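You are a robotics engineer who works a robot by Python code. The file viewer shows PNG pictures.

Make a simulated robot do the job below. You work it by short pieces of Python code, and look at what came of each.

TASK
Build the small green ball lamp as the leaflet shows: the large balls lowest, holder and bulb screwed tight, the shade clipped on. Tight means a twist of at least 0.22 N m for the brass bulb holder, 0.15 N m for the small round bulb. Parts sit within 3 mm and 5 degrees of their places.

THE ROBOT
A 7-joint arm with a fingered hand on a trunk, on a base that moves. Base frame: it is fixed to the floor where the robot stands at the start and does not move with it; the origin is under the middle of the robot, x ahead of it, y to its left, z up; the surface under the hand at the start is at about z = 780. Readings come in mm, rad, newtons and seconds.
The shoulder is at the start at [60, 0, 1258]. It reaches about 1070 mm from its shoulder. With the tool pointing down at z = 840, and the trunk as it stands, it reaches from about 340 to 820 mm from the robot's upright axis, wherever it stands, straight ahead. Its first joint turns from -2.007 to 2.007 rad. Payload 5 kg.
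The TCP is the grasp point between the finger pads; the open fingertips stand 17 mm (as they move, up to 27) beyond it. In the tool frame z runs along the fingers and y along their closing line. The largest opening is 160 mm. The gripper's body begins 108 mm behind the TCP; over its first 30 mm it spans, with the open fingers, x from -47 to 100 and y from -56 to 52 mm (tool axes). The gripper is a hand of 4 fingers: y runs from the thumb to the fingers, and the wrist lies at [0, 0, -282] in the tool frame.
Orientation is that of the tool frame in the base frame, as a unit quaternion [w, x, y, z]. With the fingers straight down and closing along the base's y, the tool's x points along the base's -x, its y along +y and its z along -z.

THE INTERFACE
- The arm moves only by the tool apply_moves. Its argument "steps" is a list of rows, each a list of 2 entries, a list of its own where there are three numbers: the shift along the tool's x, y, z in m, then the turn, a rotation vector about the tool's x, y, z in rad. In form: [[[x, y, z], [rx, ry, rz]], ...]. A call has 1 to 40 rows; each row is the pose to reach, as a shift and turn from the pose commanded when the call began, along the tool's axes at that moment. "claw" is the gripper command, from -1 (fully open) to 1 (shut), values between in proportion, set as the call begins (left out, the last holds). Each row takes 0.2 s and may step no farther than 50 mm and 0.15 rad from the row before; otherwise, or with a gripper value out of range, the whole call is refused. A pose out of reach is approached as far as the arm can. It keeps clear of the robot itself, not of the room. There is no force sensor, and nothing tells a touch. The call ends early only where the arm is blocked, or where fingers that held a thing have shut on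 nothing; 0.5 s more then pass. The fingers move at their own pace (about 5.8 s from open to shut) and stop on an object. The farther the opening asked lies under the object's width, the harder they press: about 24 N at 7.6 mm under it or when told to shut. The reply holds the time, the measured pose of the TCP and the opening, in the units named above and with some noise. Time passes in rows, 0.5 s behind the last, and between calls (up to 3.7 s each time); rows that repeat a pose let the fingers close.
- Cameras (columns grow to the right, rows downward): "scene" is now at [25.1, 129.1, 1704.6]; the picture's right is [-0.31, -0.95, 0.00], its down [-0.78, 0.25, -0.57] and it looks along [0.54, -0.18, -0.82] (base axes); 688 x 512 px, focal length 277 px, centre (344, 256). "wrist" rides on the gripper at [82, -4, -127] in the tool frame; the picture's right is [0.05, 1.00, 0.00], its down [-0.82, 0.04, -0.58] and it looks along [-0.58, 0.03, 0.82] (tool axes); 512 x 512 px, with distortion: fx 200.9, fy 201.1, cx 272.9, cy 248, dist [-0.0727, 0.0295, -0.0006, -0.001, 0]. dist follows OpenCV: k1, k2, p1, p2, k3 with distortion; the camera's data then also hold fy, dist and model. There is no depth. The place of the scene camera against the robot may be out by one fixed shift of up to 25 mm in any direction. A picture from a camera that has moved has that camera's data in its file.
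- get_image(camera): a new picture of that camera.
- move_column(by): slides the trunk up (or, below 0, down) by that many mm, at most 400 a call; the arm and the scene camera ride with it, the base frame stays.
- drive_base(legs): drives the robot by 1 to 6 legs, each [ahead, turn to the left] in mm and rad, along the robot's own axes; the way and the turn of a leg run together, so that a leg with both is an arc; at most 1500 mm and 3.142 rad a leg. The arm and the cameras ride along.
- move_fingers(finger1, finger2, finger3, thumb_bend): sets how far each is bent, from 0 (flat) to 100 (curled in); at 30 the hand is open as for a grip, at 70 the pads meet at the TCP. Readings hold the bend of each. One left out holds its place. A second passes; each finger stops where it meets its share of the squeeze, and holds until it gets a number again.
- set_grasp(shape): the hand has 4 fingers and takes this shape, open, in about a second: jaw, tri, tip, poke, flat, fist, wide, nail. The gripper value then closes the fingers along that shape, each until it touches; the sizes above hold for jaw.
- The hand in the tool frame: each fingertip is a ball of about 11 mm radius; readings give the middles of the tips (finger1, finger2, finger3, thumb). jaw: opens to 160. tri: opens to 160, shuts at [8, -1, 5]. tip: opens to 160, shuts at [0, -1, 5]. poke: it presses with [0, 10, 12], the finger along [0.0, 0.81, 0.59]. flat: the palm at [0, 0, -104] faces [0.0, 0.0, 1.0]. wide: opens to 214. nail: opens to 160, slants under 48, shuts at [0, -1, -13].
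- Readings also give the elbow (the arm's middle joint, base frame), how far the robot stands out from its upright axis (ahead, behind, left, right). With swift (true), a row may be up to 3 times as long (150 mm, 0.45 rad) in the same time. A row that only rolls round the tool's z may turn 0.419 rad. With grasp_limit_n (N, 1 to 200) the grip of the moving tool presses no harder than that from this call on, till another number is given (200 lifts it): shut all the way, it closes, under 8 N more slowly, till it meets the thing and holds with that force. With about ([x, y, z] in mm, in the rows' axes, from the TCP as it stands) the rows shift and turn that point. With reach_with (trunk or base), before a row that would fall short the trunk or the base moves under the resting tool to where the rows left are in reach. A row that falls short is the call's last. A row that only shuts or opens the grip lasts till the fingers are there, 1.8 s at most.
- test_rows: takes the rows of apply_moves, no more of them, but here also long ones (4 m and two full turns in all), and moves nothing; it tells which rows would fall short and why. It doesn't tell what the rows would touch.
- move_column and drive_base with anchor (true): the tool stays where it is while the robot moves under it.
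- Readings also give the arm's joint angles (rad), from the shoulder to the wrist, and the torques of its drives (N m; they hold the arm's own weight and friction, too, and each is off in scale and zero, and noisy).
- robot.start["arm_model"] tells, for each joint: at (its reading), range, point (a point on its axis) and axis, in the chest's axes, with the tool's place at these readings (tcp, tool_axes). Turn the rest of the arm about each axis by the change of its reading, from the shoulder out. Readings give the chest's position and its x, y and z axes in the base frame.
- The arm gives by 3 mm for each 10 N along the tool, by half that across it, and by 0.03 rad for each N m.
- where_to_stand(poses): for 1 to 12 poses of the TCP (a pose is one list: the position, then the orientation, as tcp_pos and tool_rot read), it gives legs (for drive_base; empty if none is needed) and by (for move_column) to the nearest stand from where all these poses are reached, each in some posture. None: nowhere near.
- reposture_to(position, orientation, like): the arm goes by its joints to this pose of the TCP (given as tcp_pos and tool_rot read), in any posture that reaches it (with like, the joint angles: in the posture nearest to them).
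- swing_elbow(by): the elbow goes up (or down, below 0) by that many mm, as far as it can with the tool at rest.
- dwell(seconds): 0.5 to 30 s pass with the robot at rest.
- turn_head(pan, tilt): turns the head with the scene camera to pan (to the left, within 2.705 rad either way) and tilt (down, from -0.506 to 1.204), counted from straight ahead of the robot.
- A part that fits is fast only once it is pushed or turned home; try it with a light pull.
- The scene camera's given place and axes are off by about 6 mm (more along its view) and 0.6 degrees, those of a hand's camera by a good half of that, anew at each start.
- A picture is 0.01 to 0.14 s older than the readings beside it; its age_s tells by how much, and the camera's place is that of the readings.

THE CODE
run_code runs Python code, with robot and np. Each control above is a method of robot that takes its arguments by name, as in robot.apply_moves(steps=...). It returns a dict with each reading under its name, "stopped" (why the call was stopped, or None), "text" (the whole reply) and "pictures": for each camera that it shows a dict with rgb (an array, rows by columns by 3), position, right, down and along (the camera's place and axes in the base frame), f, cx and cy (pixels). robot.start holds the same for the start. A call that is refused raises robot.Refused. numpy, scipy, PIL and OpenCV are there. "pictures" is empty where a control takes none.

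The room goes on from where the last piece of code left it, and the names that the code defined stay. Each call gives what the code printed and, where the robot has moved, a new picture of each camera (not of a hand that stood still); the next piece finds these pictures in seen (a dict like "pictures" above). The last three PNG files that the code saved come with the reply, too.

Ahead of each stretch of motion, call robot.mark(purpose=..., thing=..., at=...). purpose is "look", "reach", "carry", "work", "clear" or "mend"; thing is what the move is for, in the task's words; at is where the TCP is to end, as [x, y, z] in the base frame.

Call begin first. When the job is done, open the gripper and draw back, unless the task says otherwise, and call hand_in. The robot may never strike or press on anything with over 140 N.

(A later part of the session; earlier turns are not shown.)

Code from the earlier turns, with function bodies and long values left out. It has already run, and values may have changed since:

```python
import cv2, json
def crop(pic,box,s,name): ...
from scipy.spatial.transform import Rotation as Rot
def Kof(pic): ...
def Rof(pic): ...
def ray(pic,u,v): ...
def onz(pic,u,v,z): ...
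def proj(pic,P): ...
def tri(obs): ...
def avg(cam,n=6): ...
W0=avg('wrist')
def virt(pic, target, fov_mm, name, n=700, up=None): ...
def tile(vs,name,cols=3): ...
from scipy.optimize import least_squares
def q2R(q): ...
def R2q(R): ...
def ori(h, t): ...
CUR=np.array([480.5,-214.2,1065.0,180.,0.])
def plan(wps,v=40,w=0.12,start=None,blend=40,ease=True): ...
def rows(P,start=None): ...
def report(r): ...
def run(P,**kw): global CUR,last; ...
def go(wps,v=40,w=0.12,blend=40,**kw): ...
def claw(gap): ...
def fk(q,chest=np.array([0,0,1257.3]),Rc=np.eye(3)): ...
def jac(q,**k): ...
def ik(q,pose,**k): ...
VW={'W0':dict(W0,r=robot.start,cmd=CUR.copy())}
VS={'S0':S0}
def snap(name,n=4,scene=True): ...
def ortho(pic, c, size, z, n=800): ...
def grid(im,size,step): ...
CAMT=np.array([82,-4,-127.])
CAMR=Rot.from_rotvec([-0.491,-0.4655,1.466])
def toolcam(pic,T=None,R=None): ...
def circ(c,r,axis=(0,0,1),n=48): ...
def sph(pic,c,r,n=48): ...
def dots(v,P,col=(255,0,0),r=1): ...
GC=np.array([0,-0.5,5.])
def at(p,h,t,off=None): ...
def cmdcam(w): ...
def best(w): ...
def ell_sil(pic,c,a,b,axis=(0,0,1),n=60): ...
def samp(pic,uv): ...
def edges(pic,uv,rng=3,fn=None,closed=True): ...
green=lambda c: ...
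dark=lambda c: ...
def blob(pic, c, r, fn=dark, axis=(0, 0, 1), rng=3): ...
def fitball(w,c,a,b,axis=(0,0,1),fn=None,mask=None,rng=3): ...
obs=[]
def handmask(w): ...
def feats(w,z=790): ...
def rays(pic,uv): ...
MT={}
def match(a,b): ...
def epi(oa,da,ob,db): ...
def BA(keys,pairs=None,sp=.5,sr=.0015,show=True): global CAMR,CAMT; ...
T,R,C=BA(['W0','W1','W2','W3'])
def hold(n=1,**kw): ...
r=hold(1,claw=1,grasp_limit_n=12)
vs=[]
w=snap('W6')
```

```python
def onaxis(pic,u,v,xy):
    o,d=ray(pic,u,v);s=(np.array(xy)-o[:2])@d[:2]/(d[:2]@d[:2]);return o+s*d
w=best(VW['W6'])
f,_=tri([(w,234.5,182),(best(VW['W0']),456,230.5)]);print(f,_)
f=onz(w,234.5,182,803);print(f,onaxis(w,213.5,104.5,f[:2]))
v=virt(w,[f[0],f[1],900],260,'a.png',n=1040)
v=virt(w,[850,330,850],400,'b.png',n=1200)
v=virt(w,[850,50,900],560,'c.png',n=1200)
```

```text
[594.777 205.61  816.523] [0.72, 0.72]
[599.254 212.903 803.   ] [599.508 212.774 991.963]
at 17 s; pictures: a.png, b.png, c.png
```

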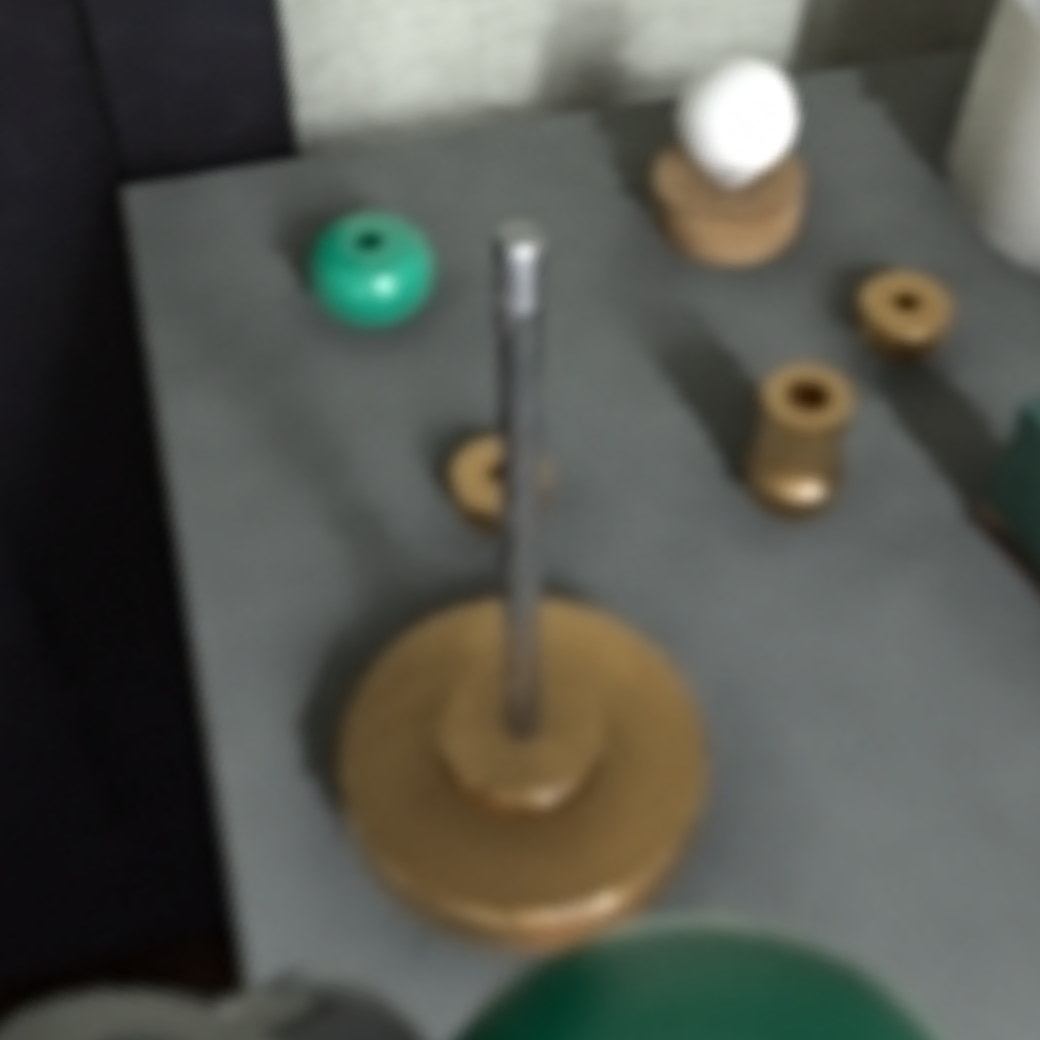

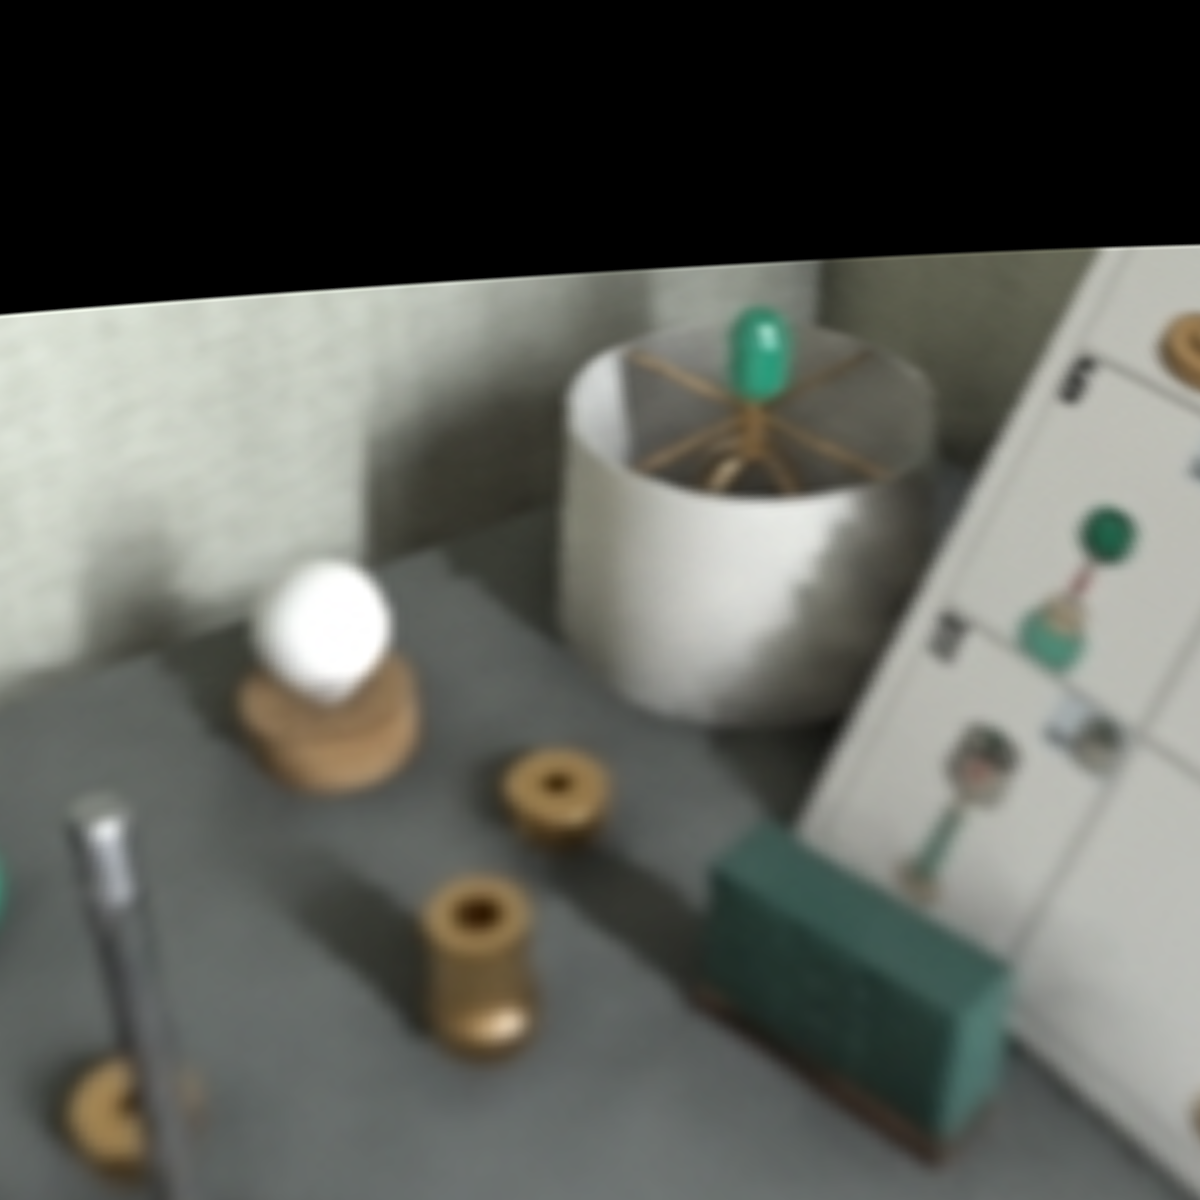

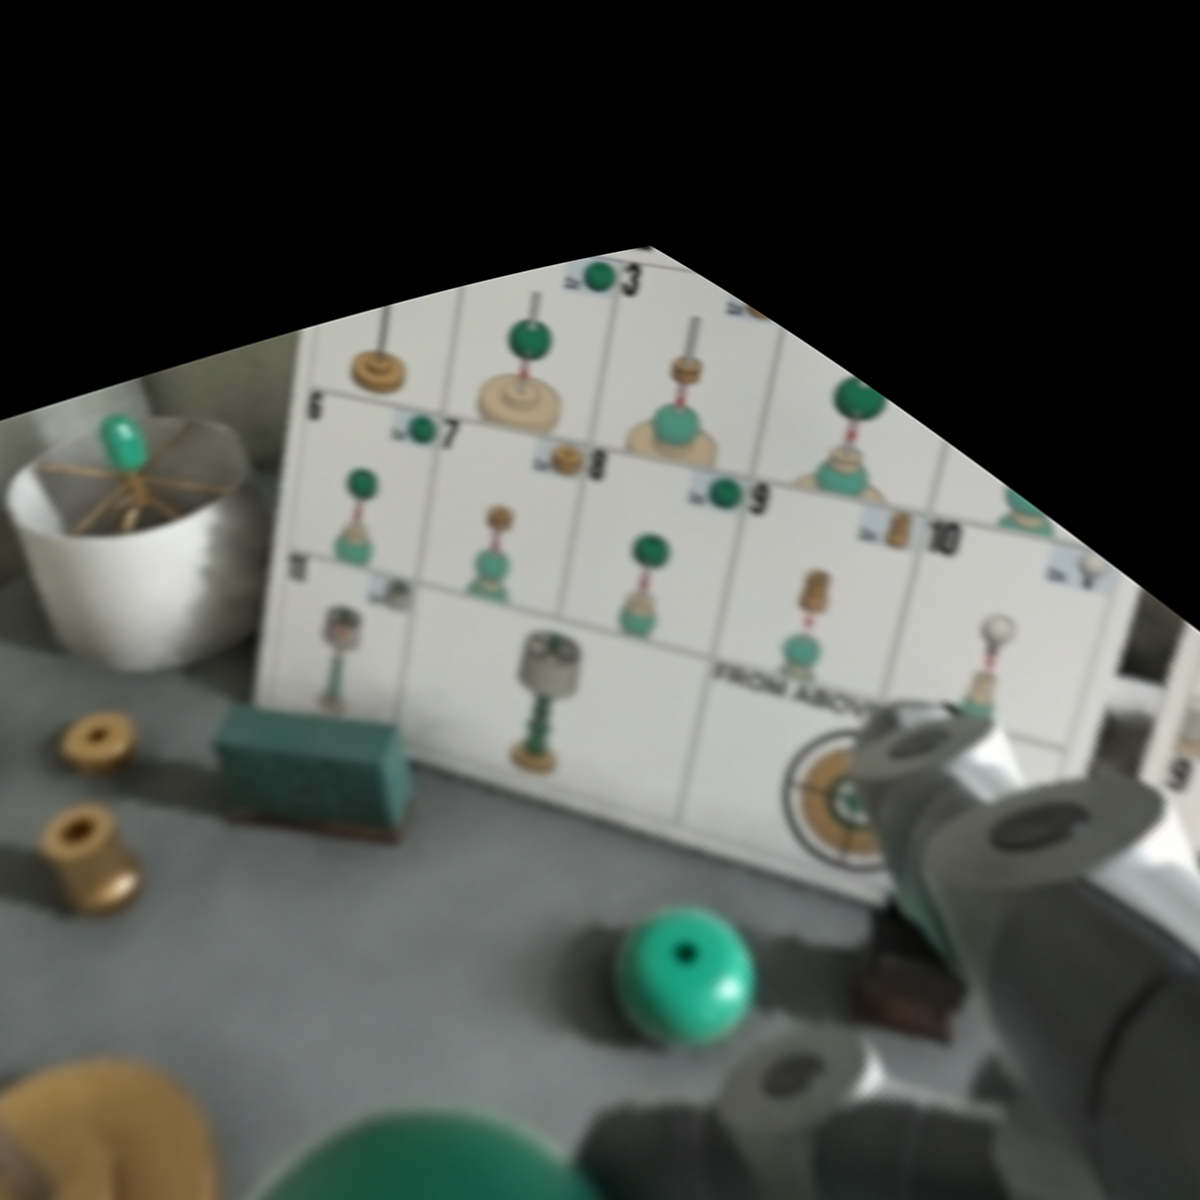

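```python
go([at([573,157,1036],65,48)],v=40);w=snap('W7')
T,R,C=BA(['W0','W1','W2','W3','W4','W6','W7'])
w=C['W7']
v=virt(w,[598,210,960],200,'a.png',n=1000)
```

```text
# 6 t 18.8 stop None cmd [ 571.883  153.421 1039.346   65.      48.   ] err [-1.283 -0.421 -0.446] rot [-0.004 -0.001 -0.005] gap 51.1
   q [-0.007, 0.531, -0.101, 2.199, 1.299, 0.948, -1.253] tq [-0.46, -16.59, -1.57, -6.48, 0.9, 1.54, 0.02]
  snap W7 cam in tool [  82.786   -4.338 -126.979] [-0.49  -0.467  1.465]
{('W0', 'W1'): 29, ('W0', 'W2'): 34, ('W0', 'W3'): 17, ('W0', 'W4'): 9, ('W0', 'W6'): 15, ('W1', 'W2'): 20, ('W1', 'W3'): 7, ('W1', 'W4'): 9, ('W2', 'W3'): 79, ('W2', 'W4'): 40, ('W3', 'W4'): 52, ('W6', 'W7'): 66} med res 0.13073721955474837
T [  82.852   -1.348 -126.196] +- [0.768 0.595 1.413] dR [-0.004 -0.005  0.001] +- [0.001 0.001 0.002]
   W0 tcp-cmd [-0.393  0.442  0.578] [ 0.    -0.001 -0.003]
   W1 tcp-cmd [-0.597 -0.043  0.738] [ 0.003  0.004 -0.001]
   W2 tcp-cmd [-0.308 -0.022  0.267] [-0.001 -0.    -0.001]
   W3 tcp-cmd [-0.657 -0.26  -0.102] [ 0.001 -0.001 -0.001]
   W4 tcp-cmd [-0.372  0.406  0.758] [ 0.002 -0.002 -0.003]
   W6 tcp-cmd [ 0.499 -0.6    0.754] [ 0.003  0.003 -0.003]
   W7 tcp-cmd [-1.363 -0.018  0.169] [-0.003 -0.001 -0.005]
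at 19 s; pictures: scene, wrist, a.png
```

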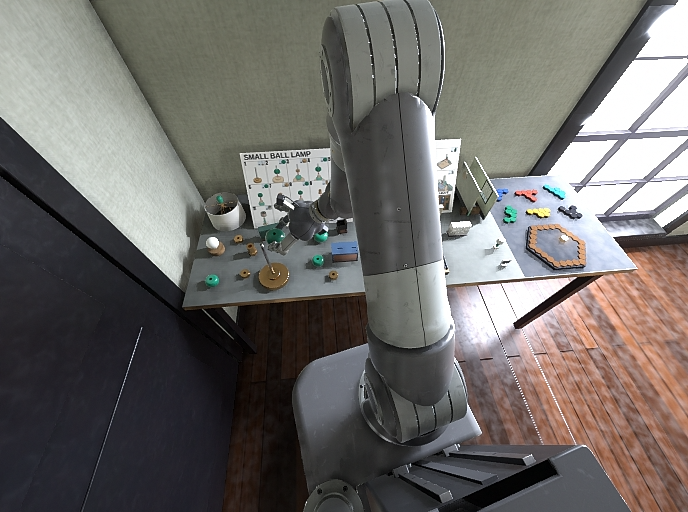

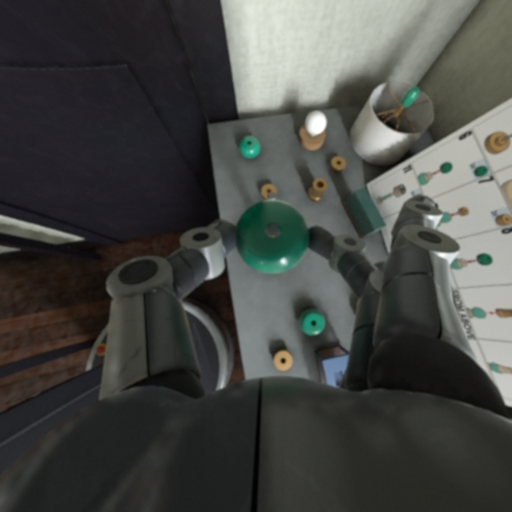

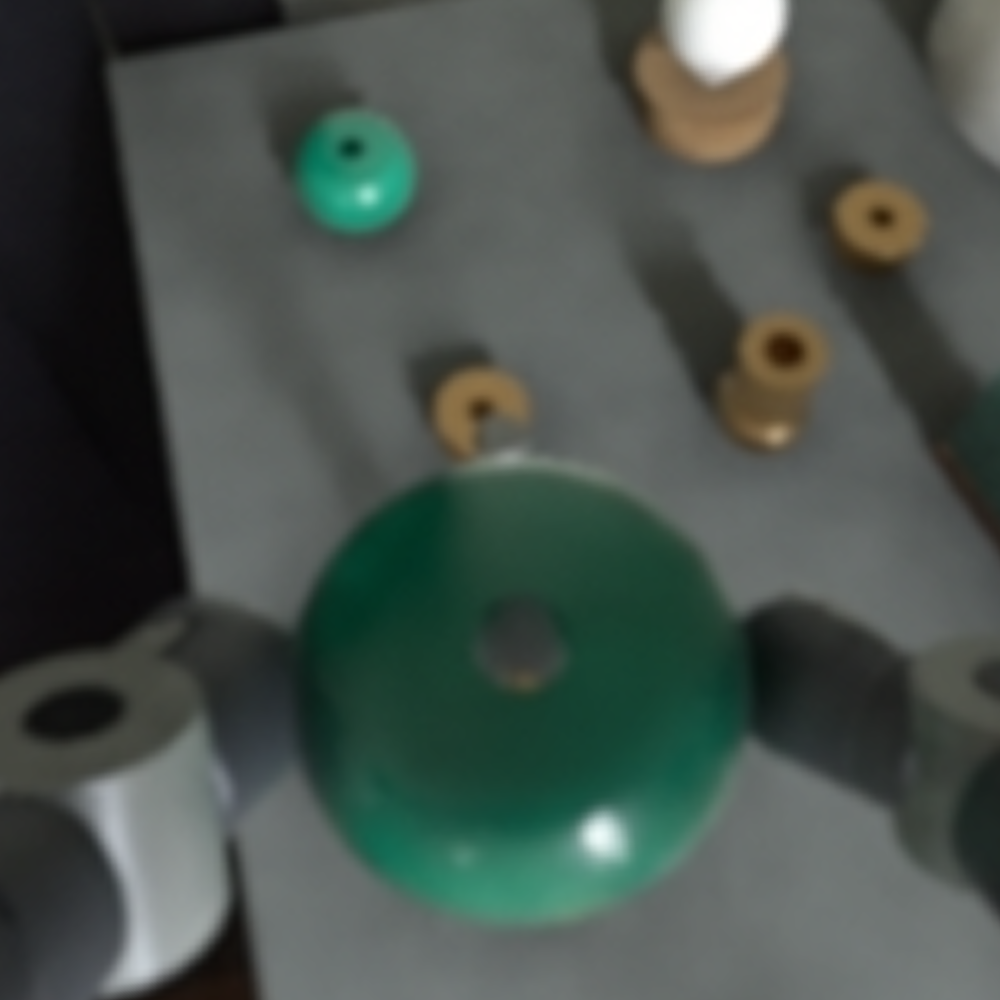

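```python
CAMT,CAMR=T,R
def back(v,pic,u,w_):
    o,d=ray(v,u,w_);return proj(pic,o+d*100)[0]
def views(P,fov,cams,name,n=400,cols=3,mark=True,extra=None):
    vs=[]
    for w in cams:
        v=virt(w,P,fov,None,n=n,up=np.array([0,0,1.]))
        if mark:dots(v,[P],r=1.5)
        if extra is not None: dots(v,extra(v) if callable(extra) else extra,(255,255,0),.8)
        vs.append(v)
    if name: tile(vs,name,cols)
    return vs
t7=back(v,C['W7'],502,438);print(t7)
tip,e=tri([(C['W6'],213.7,104.3),(C['W7'],*t7)]);print('tip',tip,e)
def trihole(obs,r=4.5):
    P,e=tri(obs);o2=[]
    for w,u,v in obs:
        c,rr,_=blob(w,onz(w,u,v,P[2]),r,rng=2);o2.append((w,*proj(w,c)[0]))
    return tri(o2)
W6,W7,W0c=C['W6'],C['W7'],C['W0']
H={}
for n,o in dict(ballC=[(W6,190,111),(W7,249.5,140)],sp3=[(W6,273.5,105),(W7,339,162)],holder=[(W6,262.5,123),(W7,319,185)],ballA=[(W6,348.5,212.5),(W0c,349.7,270.5)],sp1=[(W7,283.5,360.5),(W0c,372.2,195),(W6,282.3,275.5)]).items():
    H[n],e=trihole(o,7 if n=='holder' else 4.5);print(n,H[n],e)
print('ballB',blob(W7,onz(W7,315,324,H['ballC'][2]),4.5,rng=2),'sp2',onz(W7,268.5,190.5,H['sp1'][2]))
views(tip,40,[W6,W7],'a.png',500,2,extra=np.vstack([circ(tip,4.5),circ(tip-[0,0,20],4.5)]))
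views(np.r_[tip[:2],830],140,[W6,W7,W0c],'b.png',500,3,extra=np.array([[tip[0],tip[1],z] for z in range(780,1000,10)]))
```

```text
[272.056 196.024]
tip [596.707 204.458 998.175] [0.99, 0.99]
ballC [644.368 429.4   806.549] [0.25, 0.25]
sp3 [816.139 316.698 795.163] [0.05, 0.05]
holder [736.184 270.397 824.874] [0.23, 0.23]
ballA [723.838  -7.776 817.902] [0.11, 0.11]
sp1 [534.764  -5.852 799.454] [0.62, 0.59, 1.13]
ballB (array([611.591,  33.253, 806.549]), np.float64(4.101995449588367), np.float64(0.00990070360231262)) sp2 [639.545 309.766 799.454]
at 19 s; pictures: a.png, b.png
```

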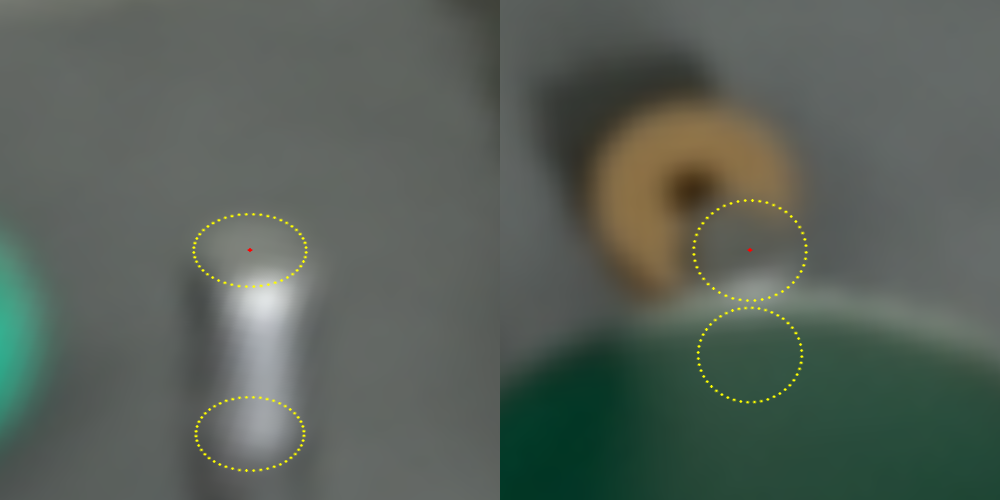

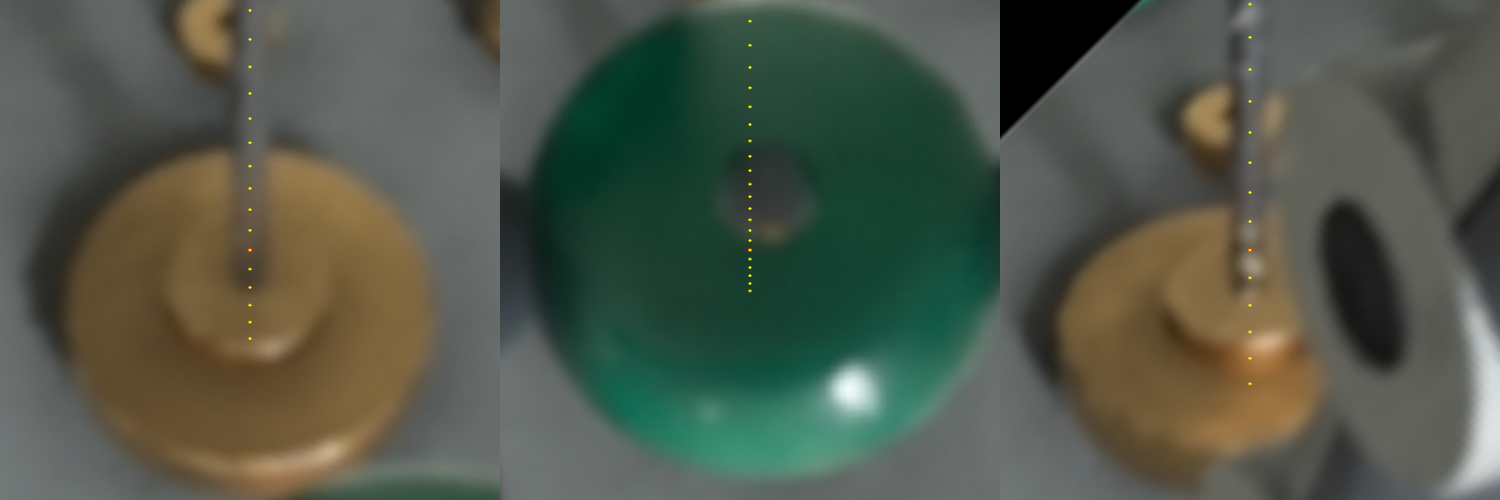

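```python
up=ori(0,48).inv().apply([0,0,1])
w=C['W4'];c,r_,_=blob(w,onz(w,272,229.5,815.5),5);print('hole world',c,r_);ht=w['R'].inv().apply(c-w['t']);print('hole tool',ht,'centre',ht-19*up)
for k in('W4','W5','W6','W7'):
    tc=toolcam(VW[k]);print(k,blob(tc,ht,5,None,up,2),fitball(tc,ht-19*up,29,21,up))
ht=blob(toolcam(VW['W7']),ht,5,None,up,2)[0];BO=ht-19*up
tip=np.array([596.7,204.5,998.])
R_=ori(65,48);d=R_.apply(ht-CAMT);d/=-d[2];print(d)
hp=tip-d*45
go([at(hp,65,48,ht)],v=20);w=snap('W8')
T,R,C=BA(['W0','W1','W2','W3','W4','W6','W7','W8'])
views(tip,40,[C['W6'],C['W7'],C['W8']],'a.png',500,3,extra=np.vstack([circ(tip,4.5),circ(tip-[0,0,20],4.5)]))
```

```text
hole world [ 398.611 -574.586  815.5  ] 4.987675276233334
hole tool [12.983  1.402 -6.356] centre [-1.137  1.402  6.358]
W4 (array([12.98 ,  1.403, -6.358]), np.float64(4.980162243665328), np.float64(0.013687084652816178)) (array([-0.366,  1.128,  6.759]), np.float64(0.11043224175594182))
W5 (array([12.982,  1.319, -6.356]), np.float64(5.017876648497909), np.float64(0.009165908796252254)) (array([0.073, 1.35 , 5.595]), np.float64(0.19837351775079115))
W6 (array([12.761,  1.74 , -6.602]), np.float64(5.539044905224812), np.float64(0.12033930789890868)) (array([-2.228,  2.104,  8.31 ]), np.float64(0.2060431251841989))
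W7 (array([12.85 ,  1.685, -6.502]), np.float64(5.628135345985762), np.float64(0.10966205826671269)) (array([-2.275,  1.415,  9.119]), np.float64(0.401186927271062))
[ 0.156  0.279 -1.   ]
# 7 t 20.3 stop None cmd [ 586.583  189.235 1029.099   65.      48.   ] err [ 0.417  0.365 -0.199] rot [-0.003 -0.003 -0.004] gap 51.1
   q [-0.063, 0.572, -0.07, 2.157, 1.388, 0.894, -1.237] tq [-1.87, -17.43, -1.57, -6.72, 0.93, 1.48, -0.12]
  snap W8 cam in tool [  81.661   -5.119 -126.876] [-0.49  -0.468  1.468]
{('W0', 'W1'): 29, ('W0', 'W2'): 34, ('W0', 'W3'): 17, ('W0', 'W4'): 9, ('W0', 'W6'): 15, ('W1', 'W2'): 20, ('W1', 'W3'): 7, ('W1', 'W4'): 9, ('W1', 'W8'): 6, ('W2', 'W3'): 79, ('W2', 'W4'): 40, ('W3', 'W4'): 52, ('W6', 'W7'): 66, ('W6', 'W8'): 38, ('W7', 'W8'): 87} med res 0.13125564423926478
T [  82.772   -1.319 -126.107] +- [0.764 0.593 1.411] dR [-0.004 -0.005  0.002] +- [0.001 0.001 0.001]
   W0 tcp-cmd [-0.374  0.425  0.591] [ 0.    -0.001 -0.003]
   W1 tcp-cmd [-0.554 -0.034  0.703] [ 0.003  0.004 -0.002]
   W2 tcp-cmd [-0.319 -0.019  0.257] [-0.001 -0.    -0.001]
   W3 tcp-cmd [-0.666 -0.257 -0.115] [ 0.001 -0.001 -0.001]
   W4 tcp-cmd [-0.384  0.41   0.754] [ 0.002 -0.002 -0.003]
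   W6 tcp-cmd [ 0.578 -0.644  0.783] [ 0.002  0.003 -0.003]
   W7 tcp-cmd [-1.235 -0.043  0.17 ] [-0.003 -0.001 -0.004]
   W8 tcp-cmd [-0.452  0.354  0.054] [-0.002 -0.002 -0.006]
at 20 s; pictures: scene, wrist, a.png
```

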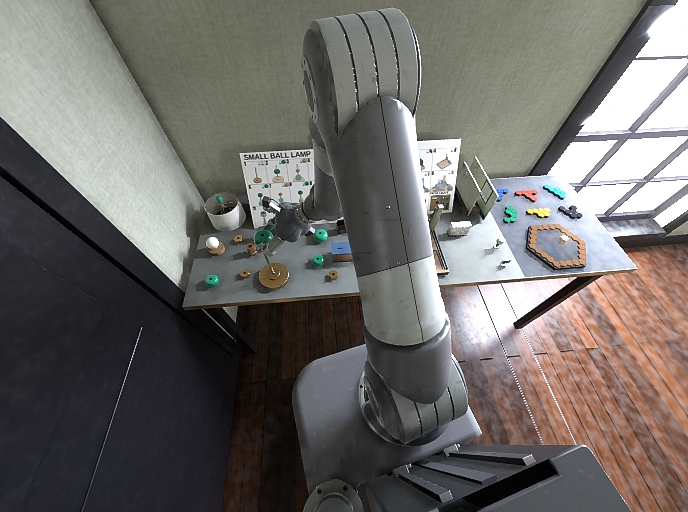

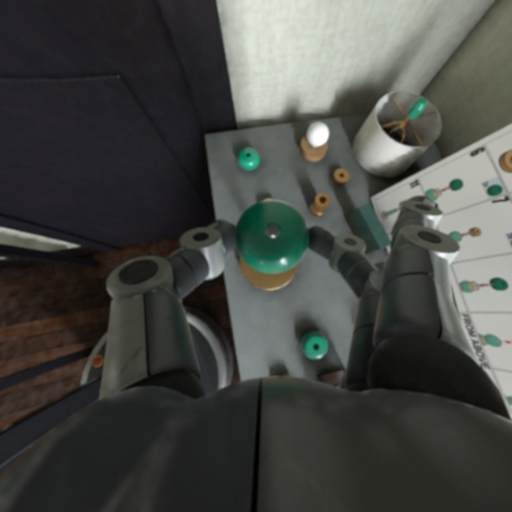

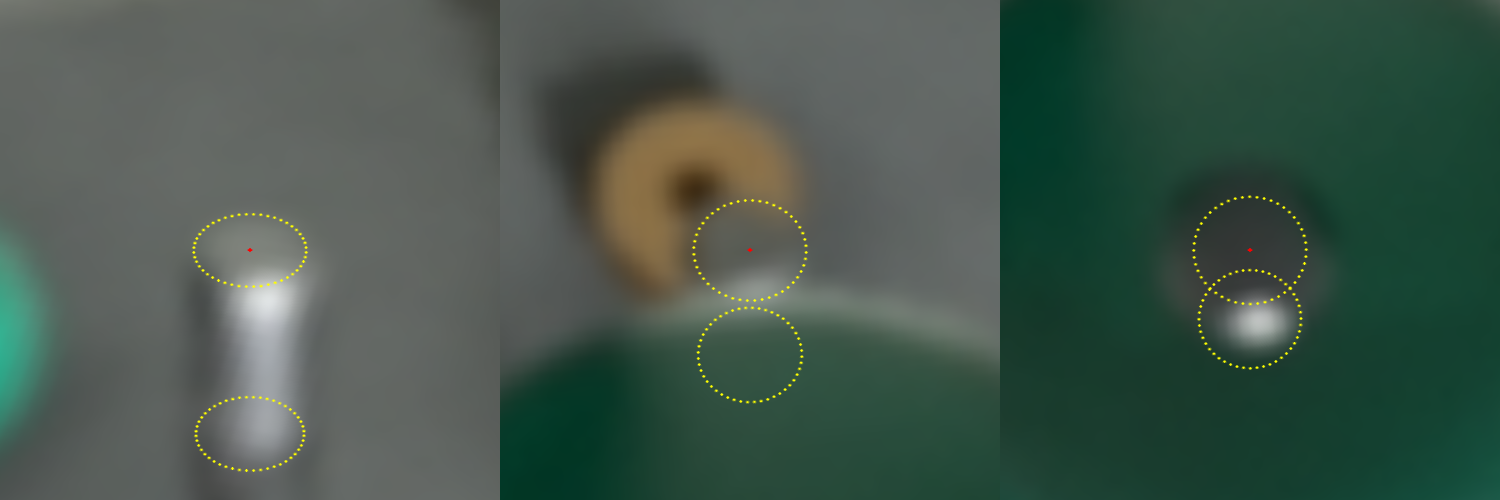

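```python
CAMT,CAMR=T,R
brass=lambda c:(c[...,0]-c[...,2])
def rev_sil(pic,c,prof,axis=(0,0,1),n=72):
    # convex outline of a body of revolution: support points
    ax=np.array(axis,float);ax/=np.linalg.norm(ax)
    P=np.vstack([circ(np.array(c)+ax*z,r,ax,360) for r,z in prof]);uv=proj(pic,P)
    t=np.linspace(0,2*np.pi,n,endpoint=False);N=np.stack([np.cos(t),np.sin(t)],1);i=(uv@N.T).argmax(0)
    return P[i],uv[i],N
def bprof(R,h): return [(R,0),(R,h-4),(R-1.2,h-1.2),(R-4,h)]
x=np.array([596.2,203,55,18.])
for it in range(3):
    D=[]
    for k in('W0','W6','W8'):
        w=C[k];P,uv,N=rev_sil(w,[x[0],x[1],779],bprof(x[2],x[3]));E,N,g=edges(w,uv,2.5,brass)
        co=samp(w,E+2.5*N);ci=samp(w,E-2.5*N);ok=(g>6)&(brass(ci)>25)&(abs(green(co))<12)
        if k=='W0': ok&=E[:,1]<224
        D.append((w,E,N,ok))
    s=least_squares(lambda x:np.concatenate([np.sum((rev_sil(w,[x[0],x[1],779],bprof(x[2],x[3]))[1]-E)*N,1)[ok] for w,E,N,ok in D]),x,loss='cauchy',f_scale=.2,diff_step=1e-4);x=s.x
    print(x,[d[3].sum() for d in D],np.median(abs(s.fun)))
views([x[0],x[1],790],140,[C['W0'],C['W6'],C['W8']],'a.png',500,3,extra=lambda v:rev_sil(v,[x[0],x[1],779],bprof(x[2],x[3]))[0])
def stretch(im,lo=1,hi=99.5):
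    a,b=np.percentile(im,[lo,hi]);return np.clip((im-a)*255/(b-a),0,255).astype(np.uint8)
vs=views(tip-[0,0,10],50,[C['W6'],C['W7'],C['W8']],None,500,3)
tile([stretch(v['rgb'],1,97) for v in vs],'b.png')
```

```text
[597.18  205.599  53.425  26.868] [np.int64(15), np.int64(47), np.int64(33)] 0.24767782506539704
[597.011 206.296  54.061  26.487] [np.int64(29), np.int64(63), np.int64(34)] 0.2660145757736715
[597.033 206.164  53.916  26.943] [np.int64(30), np.int64(63), np.int64(34)] 0.2379827732430978
at 20 s; pictures: a.png, b.png
```

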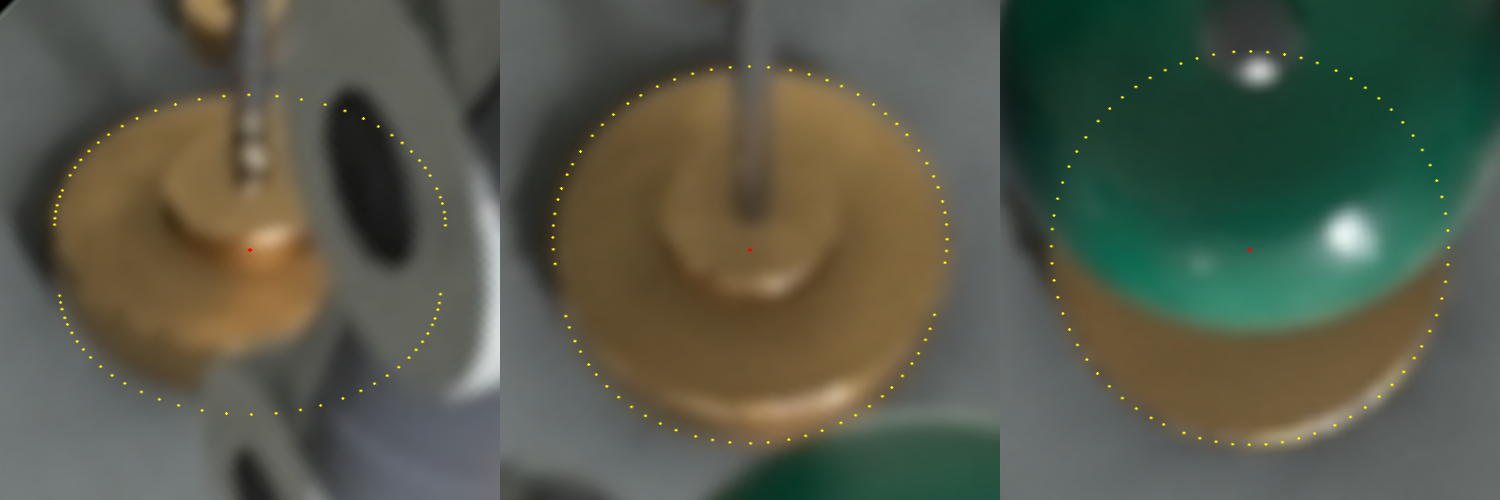

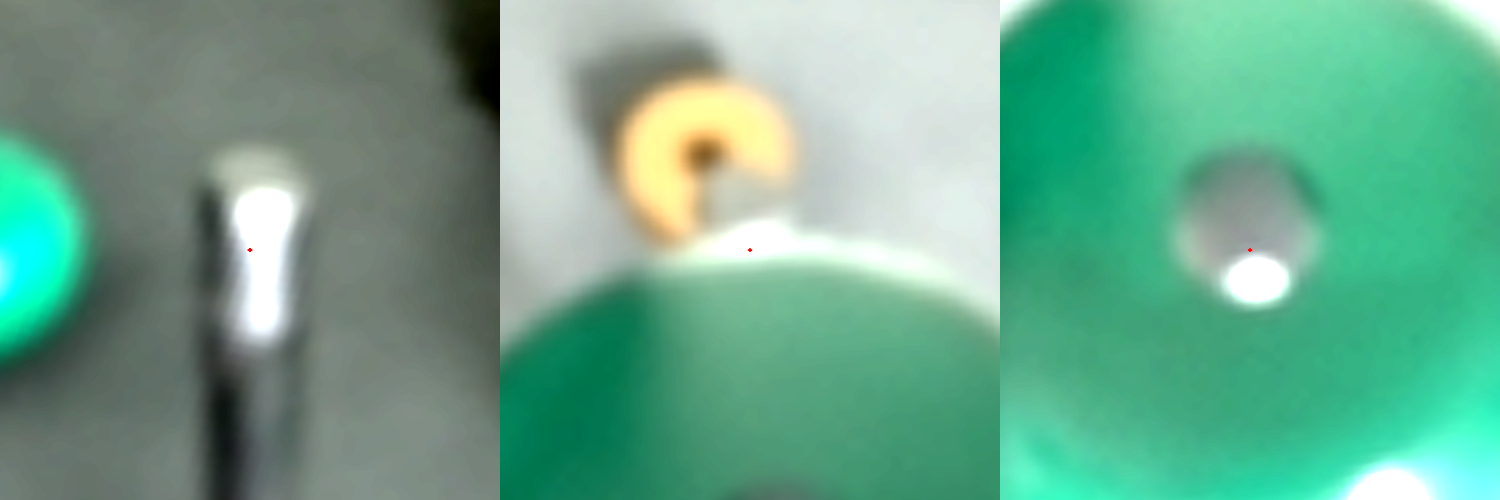

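```python
ROD=np.array([596.8,205.0])
w=C['W8'];bot=w['t']+w['R'].apply(ht-38*up);print(bot)
a=CUR.copy();a[:2]+=ROD-bot[:2];a[2]-=1
b=a.copy();b[2]=CUR[2]-(bot[2]-990)
P=np.vstack([plan([a],v=8),plan([b],v=4,start=a)])
run(P);w=snap('W9')
tc=toolcam(w);print(last['fingertips'],blob(tc,ht,5,None,up,2),fitball(tc,ht-19*up,29,21,up))
def inhand(keys,name,fov=110,c=None,cols=None):
    vs=[virt(toolcam(VW[k]),GC if c is None else c,fov,None,n=550,up=np.array([1.,0,0])) for k in keys]
    tile([grid(v['rgb'],fov,10) for v in vs],name,cols or min(3,len(keys)))
inhand(['W8','W9'],'a.png')
```

```text
[ 589.319  192.223 1005.055]
# 8 t 22.6 stop None cmd [ 594.065  202.012 1014.044   65.      48.   ] err [-0.065  1.188 -0.344] rot [-0.003 -0.003 -0.004] gap 51.1
   q [-0.08, 0.616, -0.056, 2.129, 1.435, 0.876, -1.255] tq [-0.42, -17.35, -1.32, -5.76, 0.7, 1.33, -0.07]
  snap W9 cam in tool [  82.568   -2.934 -128.545] [-0.491 -0.466  1.468]
[[29.8, 102.4, 2.4], [0.0, 36.5, 5.8], [-29.9, 100.0, 3.4], [0.1, -38.7, 3.8]] (array([11.994,  1.62 , -7.453]), np.float64(4.885491886091013), np.float64(0.3047995238582297)) (array([-2.514,  1.961,  8.781]), np.float64(0.21807450676391504))
at 23 s; pictures: scene, wrist, a.png
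```

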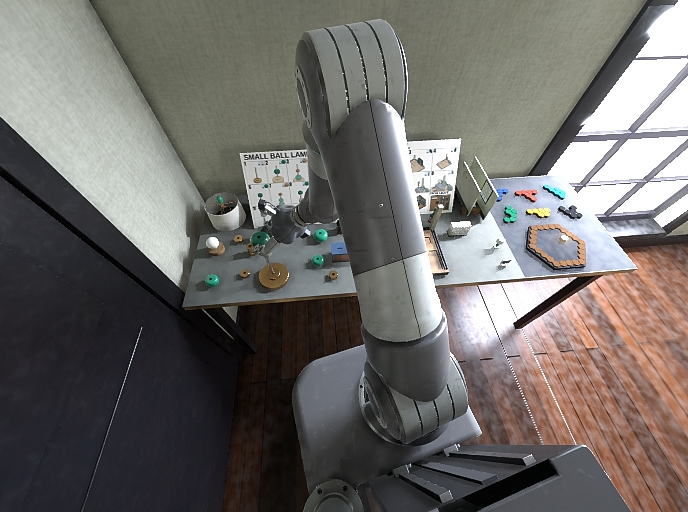

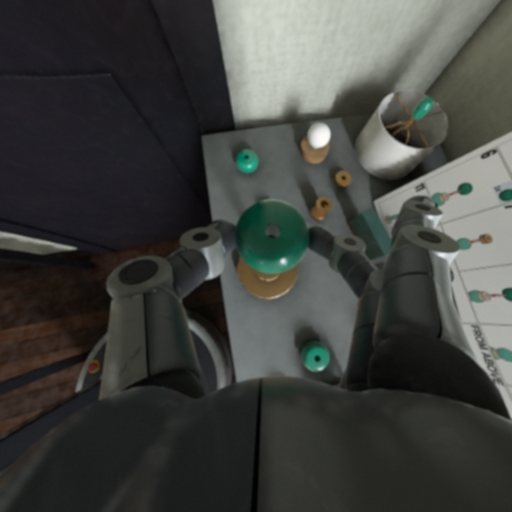

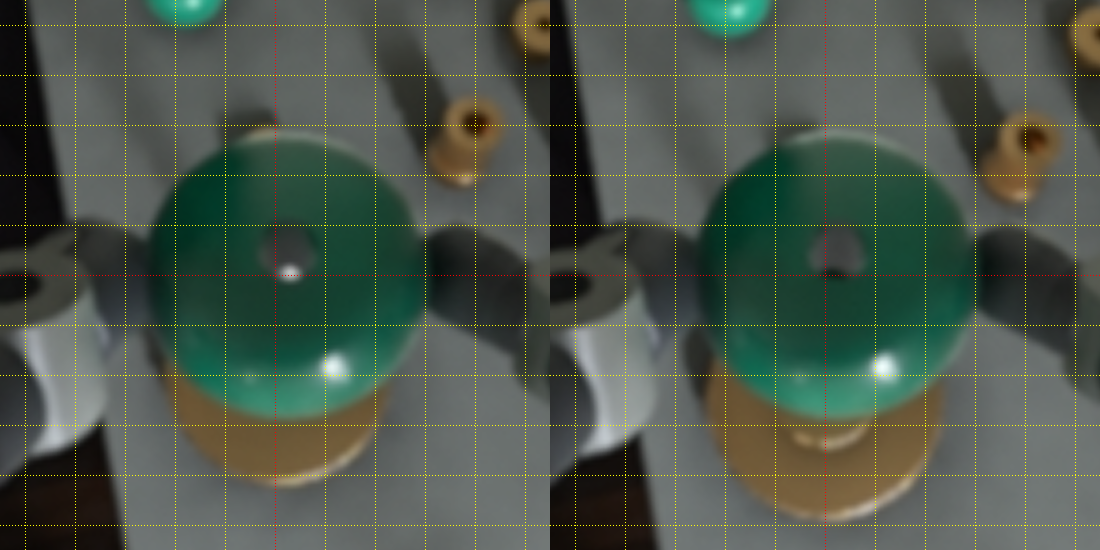

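```python
def dz(d,v=6,**kw):
    b=CUR.copy();b[2]+=d;return go([b],v=v,**kw)
dz(-12,v=5);w=snap('W10',scene=False)
c,_=fitball(toolcam(w),ht-19*up,29,21,up);print(c,last['fingertips'])
if np.linalg.norm(c-[-2.4,1.9,8.7])<3 and abs(last['tcp_pos'][2]-CUR[2])<2:
    dz(-22,v=7);w=snap('W11');print(last['fingertips'])
    inhand(['W10','W11'],'a.png')
else: inhand(['W9','W10'],'a.png')
```

```text
# 9 t 23.9 stop None cmd [ 594.065  202.012 1002.044   65.      48.   ] err [-0.065  1.188  0.556] rot [-0.003 -0.004 -0.002] gap 51.2
   q [-0.077, 0.646, -0.052, 2.124, 1.461, 0.878, -1.293] tq [0.76, -17.53, -1.8, -6.07, 0.5, 1.13, 0.01]
  snap W10 cam in tool [  82.554   -4.2   -126.159] [-0.491 -0.466  1.469]
[-1.871  1.365  8.117] [[29.8, 102.4, 2.4], [0.0, 36.5, 5.8], [-29.9, 100.0, 3.4], [0.1, -38.7, 3.8]]
# 10 t 25.3 stop None cmd [594.065 202.012 980.044  65.     48.   ] err [-1.065  0.488 -0.944] rot [-0.003 -0.004 -0.002] gap 51.0
   q [-0.07, 0.702, -0.045, 2.11, 1.504, 0.883, -1.356] tq [0.58, -18.23, -2.39, -6.05, 0.73, 1.05, -0.02]
  snap W11 cam in tool [  84.196   -4.399 -126.73 ] [-0.491 -0.468  1.468]
[[30.2, 102.0, 1.6], [0.0, 36.5, 5.8], [-29.9, 100.0, 3.4], [0.1, -38.7, 3.8]]
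at 25 s; pictures: scene, wrist, a.png
```

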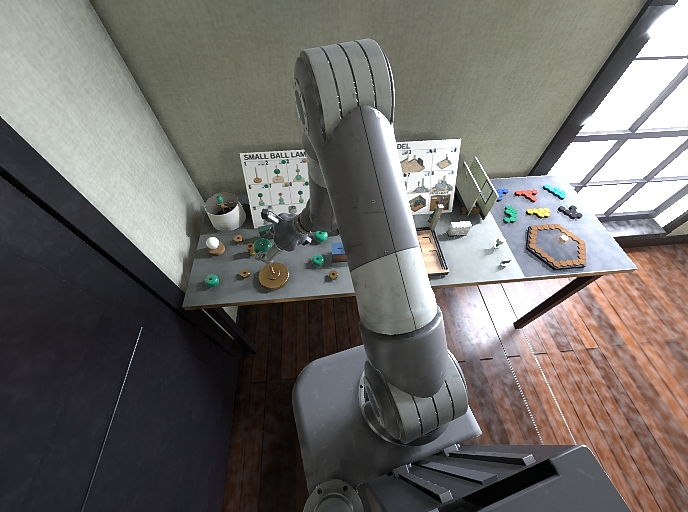

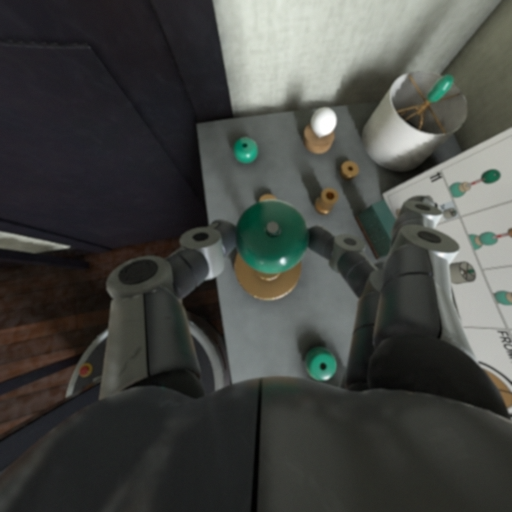

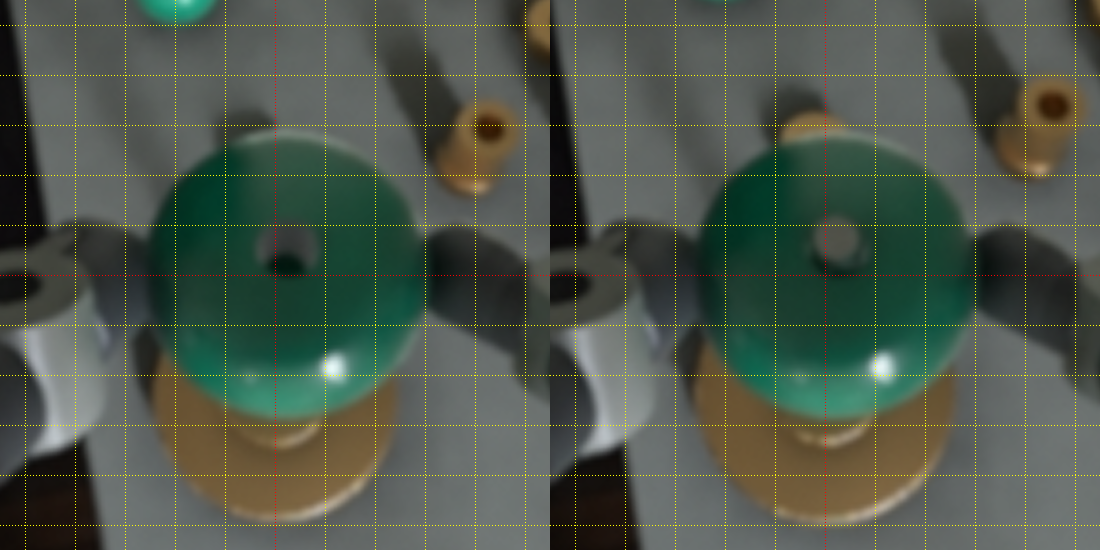

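```python
print('foot',onaxis(C['W6'],234.4,181.3,ROD),onaxis(C['W0'],456,230.5,ROD))
dz(-136,v=16);w=snap('W12');print(last['fingertips'])
T,R,C=BA(['W0','W1','W2','W3','W4','W6','W7','W8','W11','W12'])
crop(w,(0,0,512,512),2,'a.png');crop(VS['W12'],(220,200,340,300),8,'b.png')
```

```text
foot [596.483 205.156 815.778] [596.973 204.918 816.932]
# 11 t 27.8 stop None cmd [594.065 202.012 844.044  65.     48.   ] err [-0.065 -0.212 -0.644] rot [-0.003 -0.003 -0.005] gap 51.4
   q [-0.049, 1.045, -0.021, 1.965, 1.686, 0.934, -1.648] tq [0.31, -20.09, -1.98, -3.73, 0.09, 0.99, -0.1]
  snap W12 cam in tool [  83.462   -4.541 -127.819] [-0.489 -0.469  1.468]
[[30.2, 102.0, 1.6], [0.2, 35.3, 5.7], [-29.7, 95.0, 4.7], [0.7, -39.2, 4.3]]
21 med res 0.13380773475466295
T [  82.838   -1.378 -126.144] +- [0.759 0.59  1.407] dR [-0.004 -0.005  0.002] +- [0.001 0.001 0.001]
   W0 tcp-cmd [-0.38   0.432  0.579] [ 0.    -0.001 -0.003]
   W1 tcp-cmd [-0.561 -0.046  0.705] [ 0.003  0.004 -0.002]
   W2 tcp-cmd [-0.307 -0.017  0.262] [-0.001 -0.001 -0.001]
   W3 tcp-cmd [-0.657 -0.258 -0.112] [ 0.001 -0.001 -0.001]
   W4 tcp-cmd [-0.376  0.405  0.756] [ 0.002 -0.002 -0.003]
   W6 tcp-cmd [ 0.475 -0.658  0.73 ] [ 0.002  0.003 -0.002]
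   W7 tcp-cmd [-1.104  0.059  0.106] [-0.004 -0.001 -0.003]
   W8 tcp-cmd [-0.667  0.219  0.1  ] [-0.003 -0.002 -0.005]
   W11 tcp-cmd [-0.258  0.989  0.164] [-0.002 -0.003 -0.004]
   W12 tcp-cmd [-0.38   0.452  0.646] [-0.001 -0.003 -0.005]
at 28 s; pictures: scene, wrist, a.png, b.png
```

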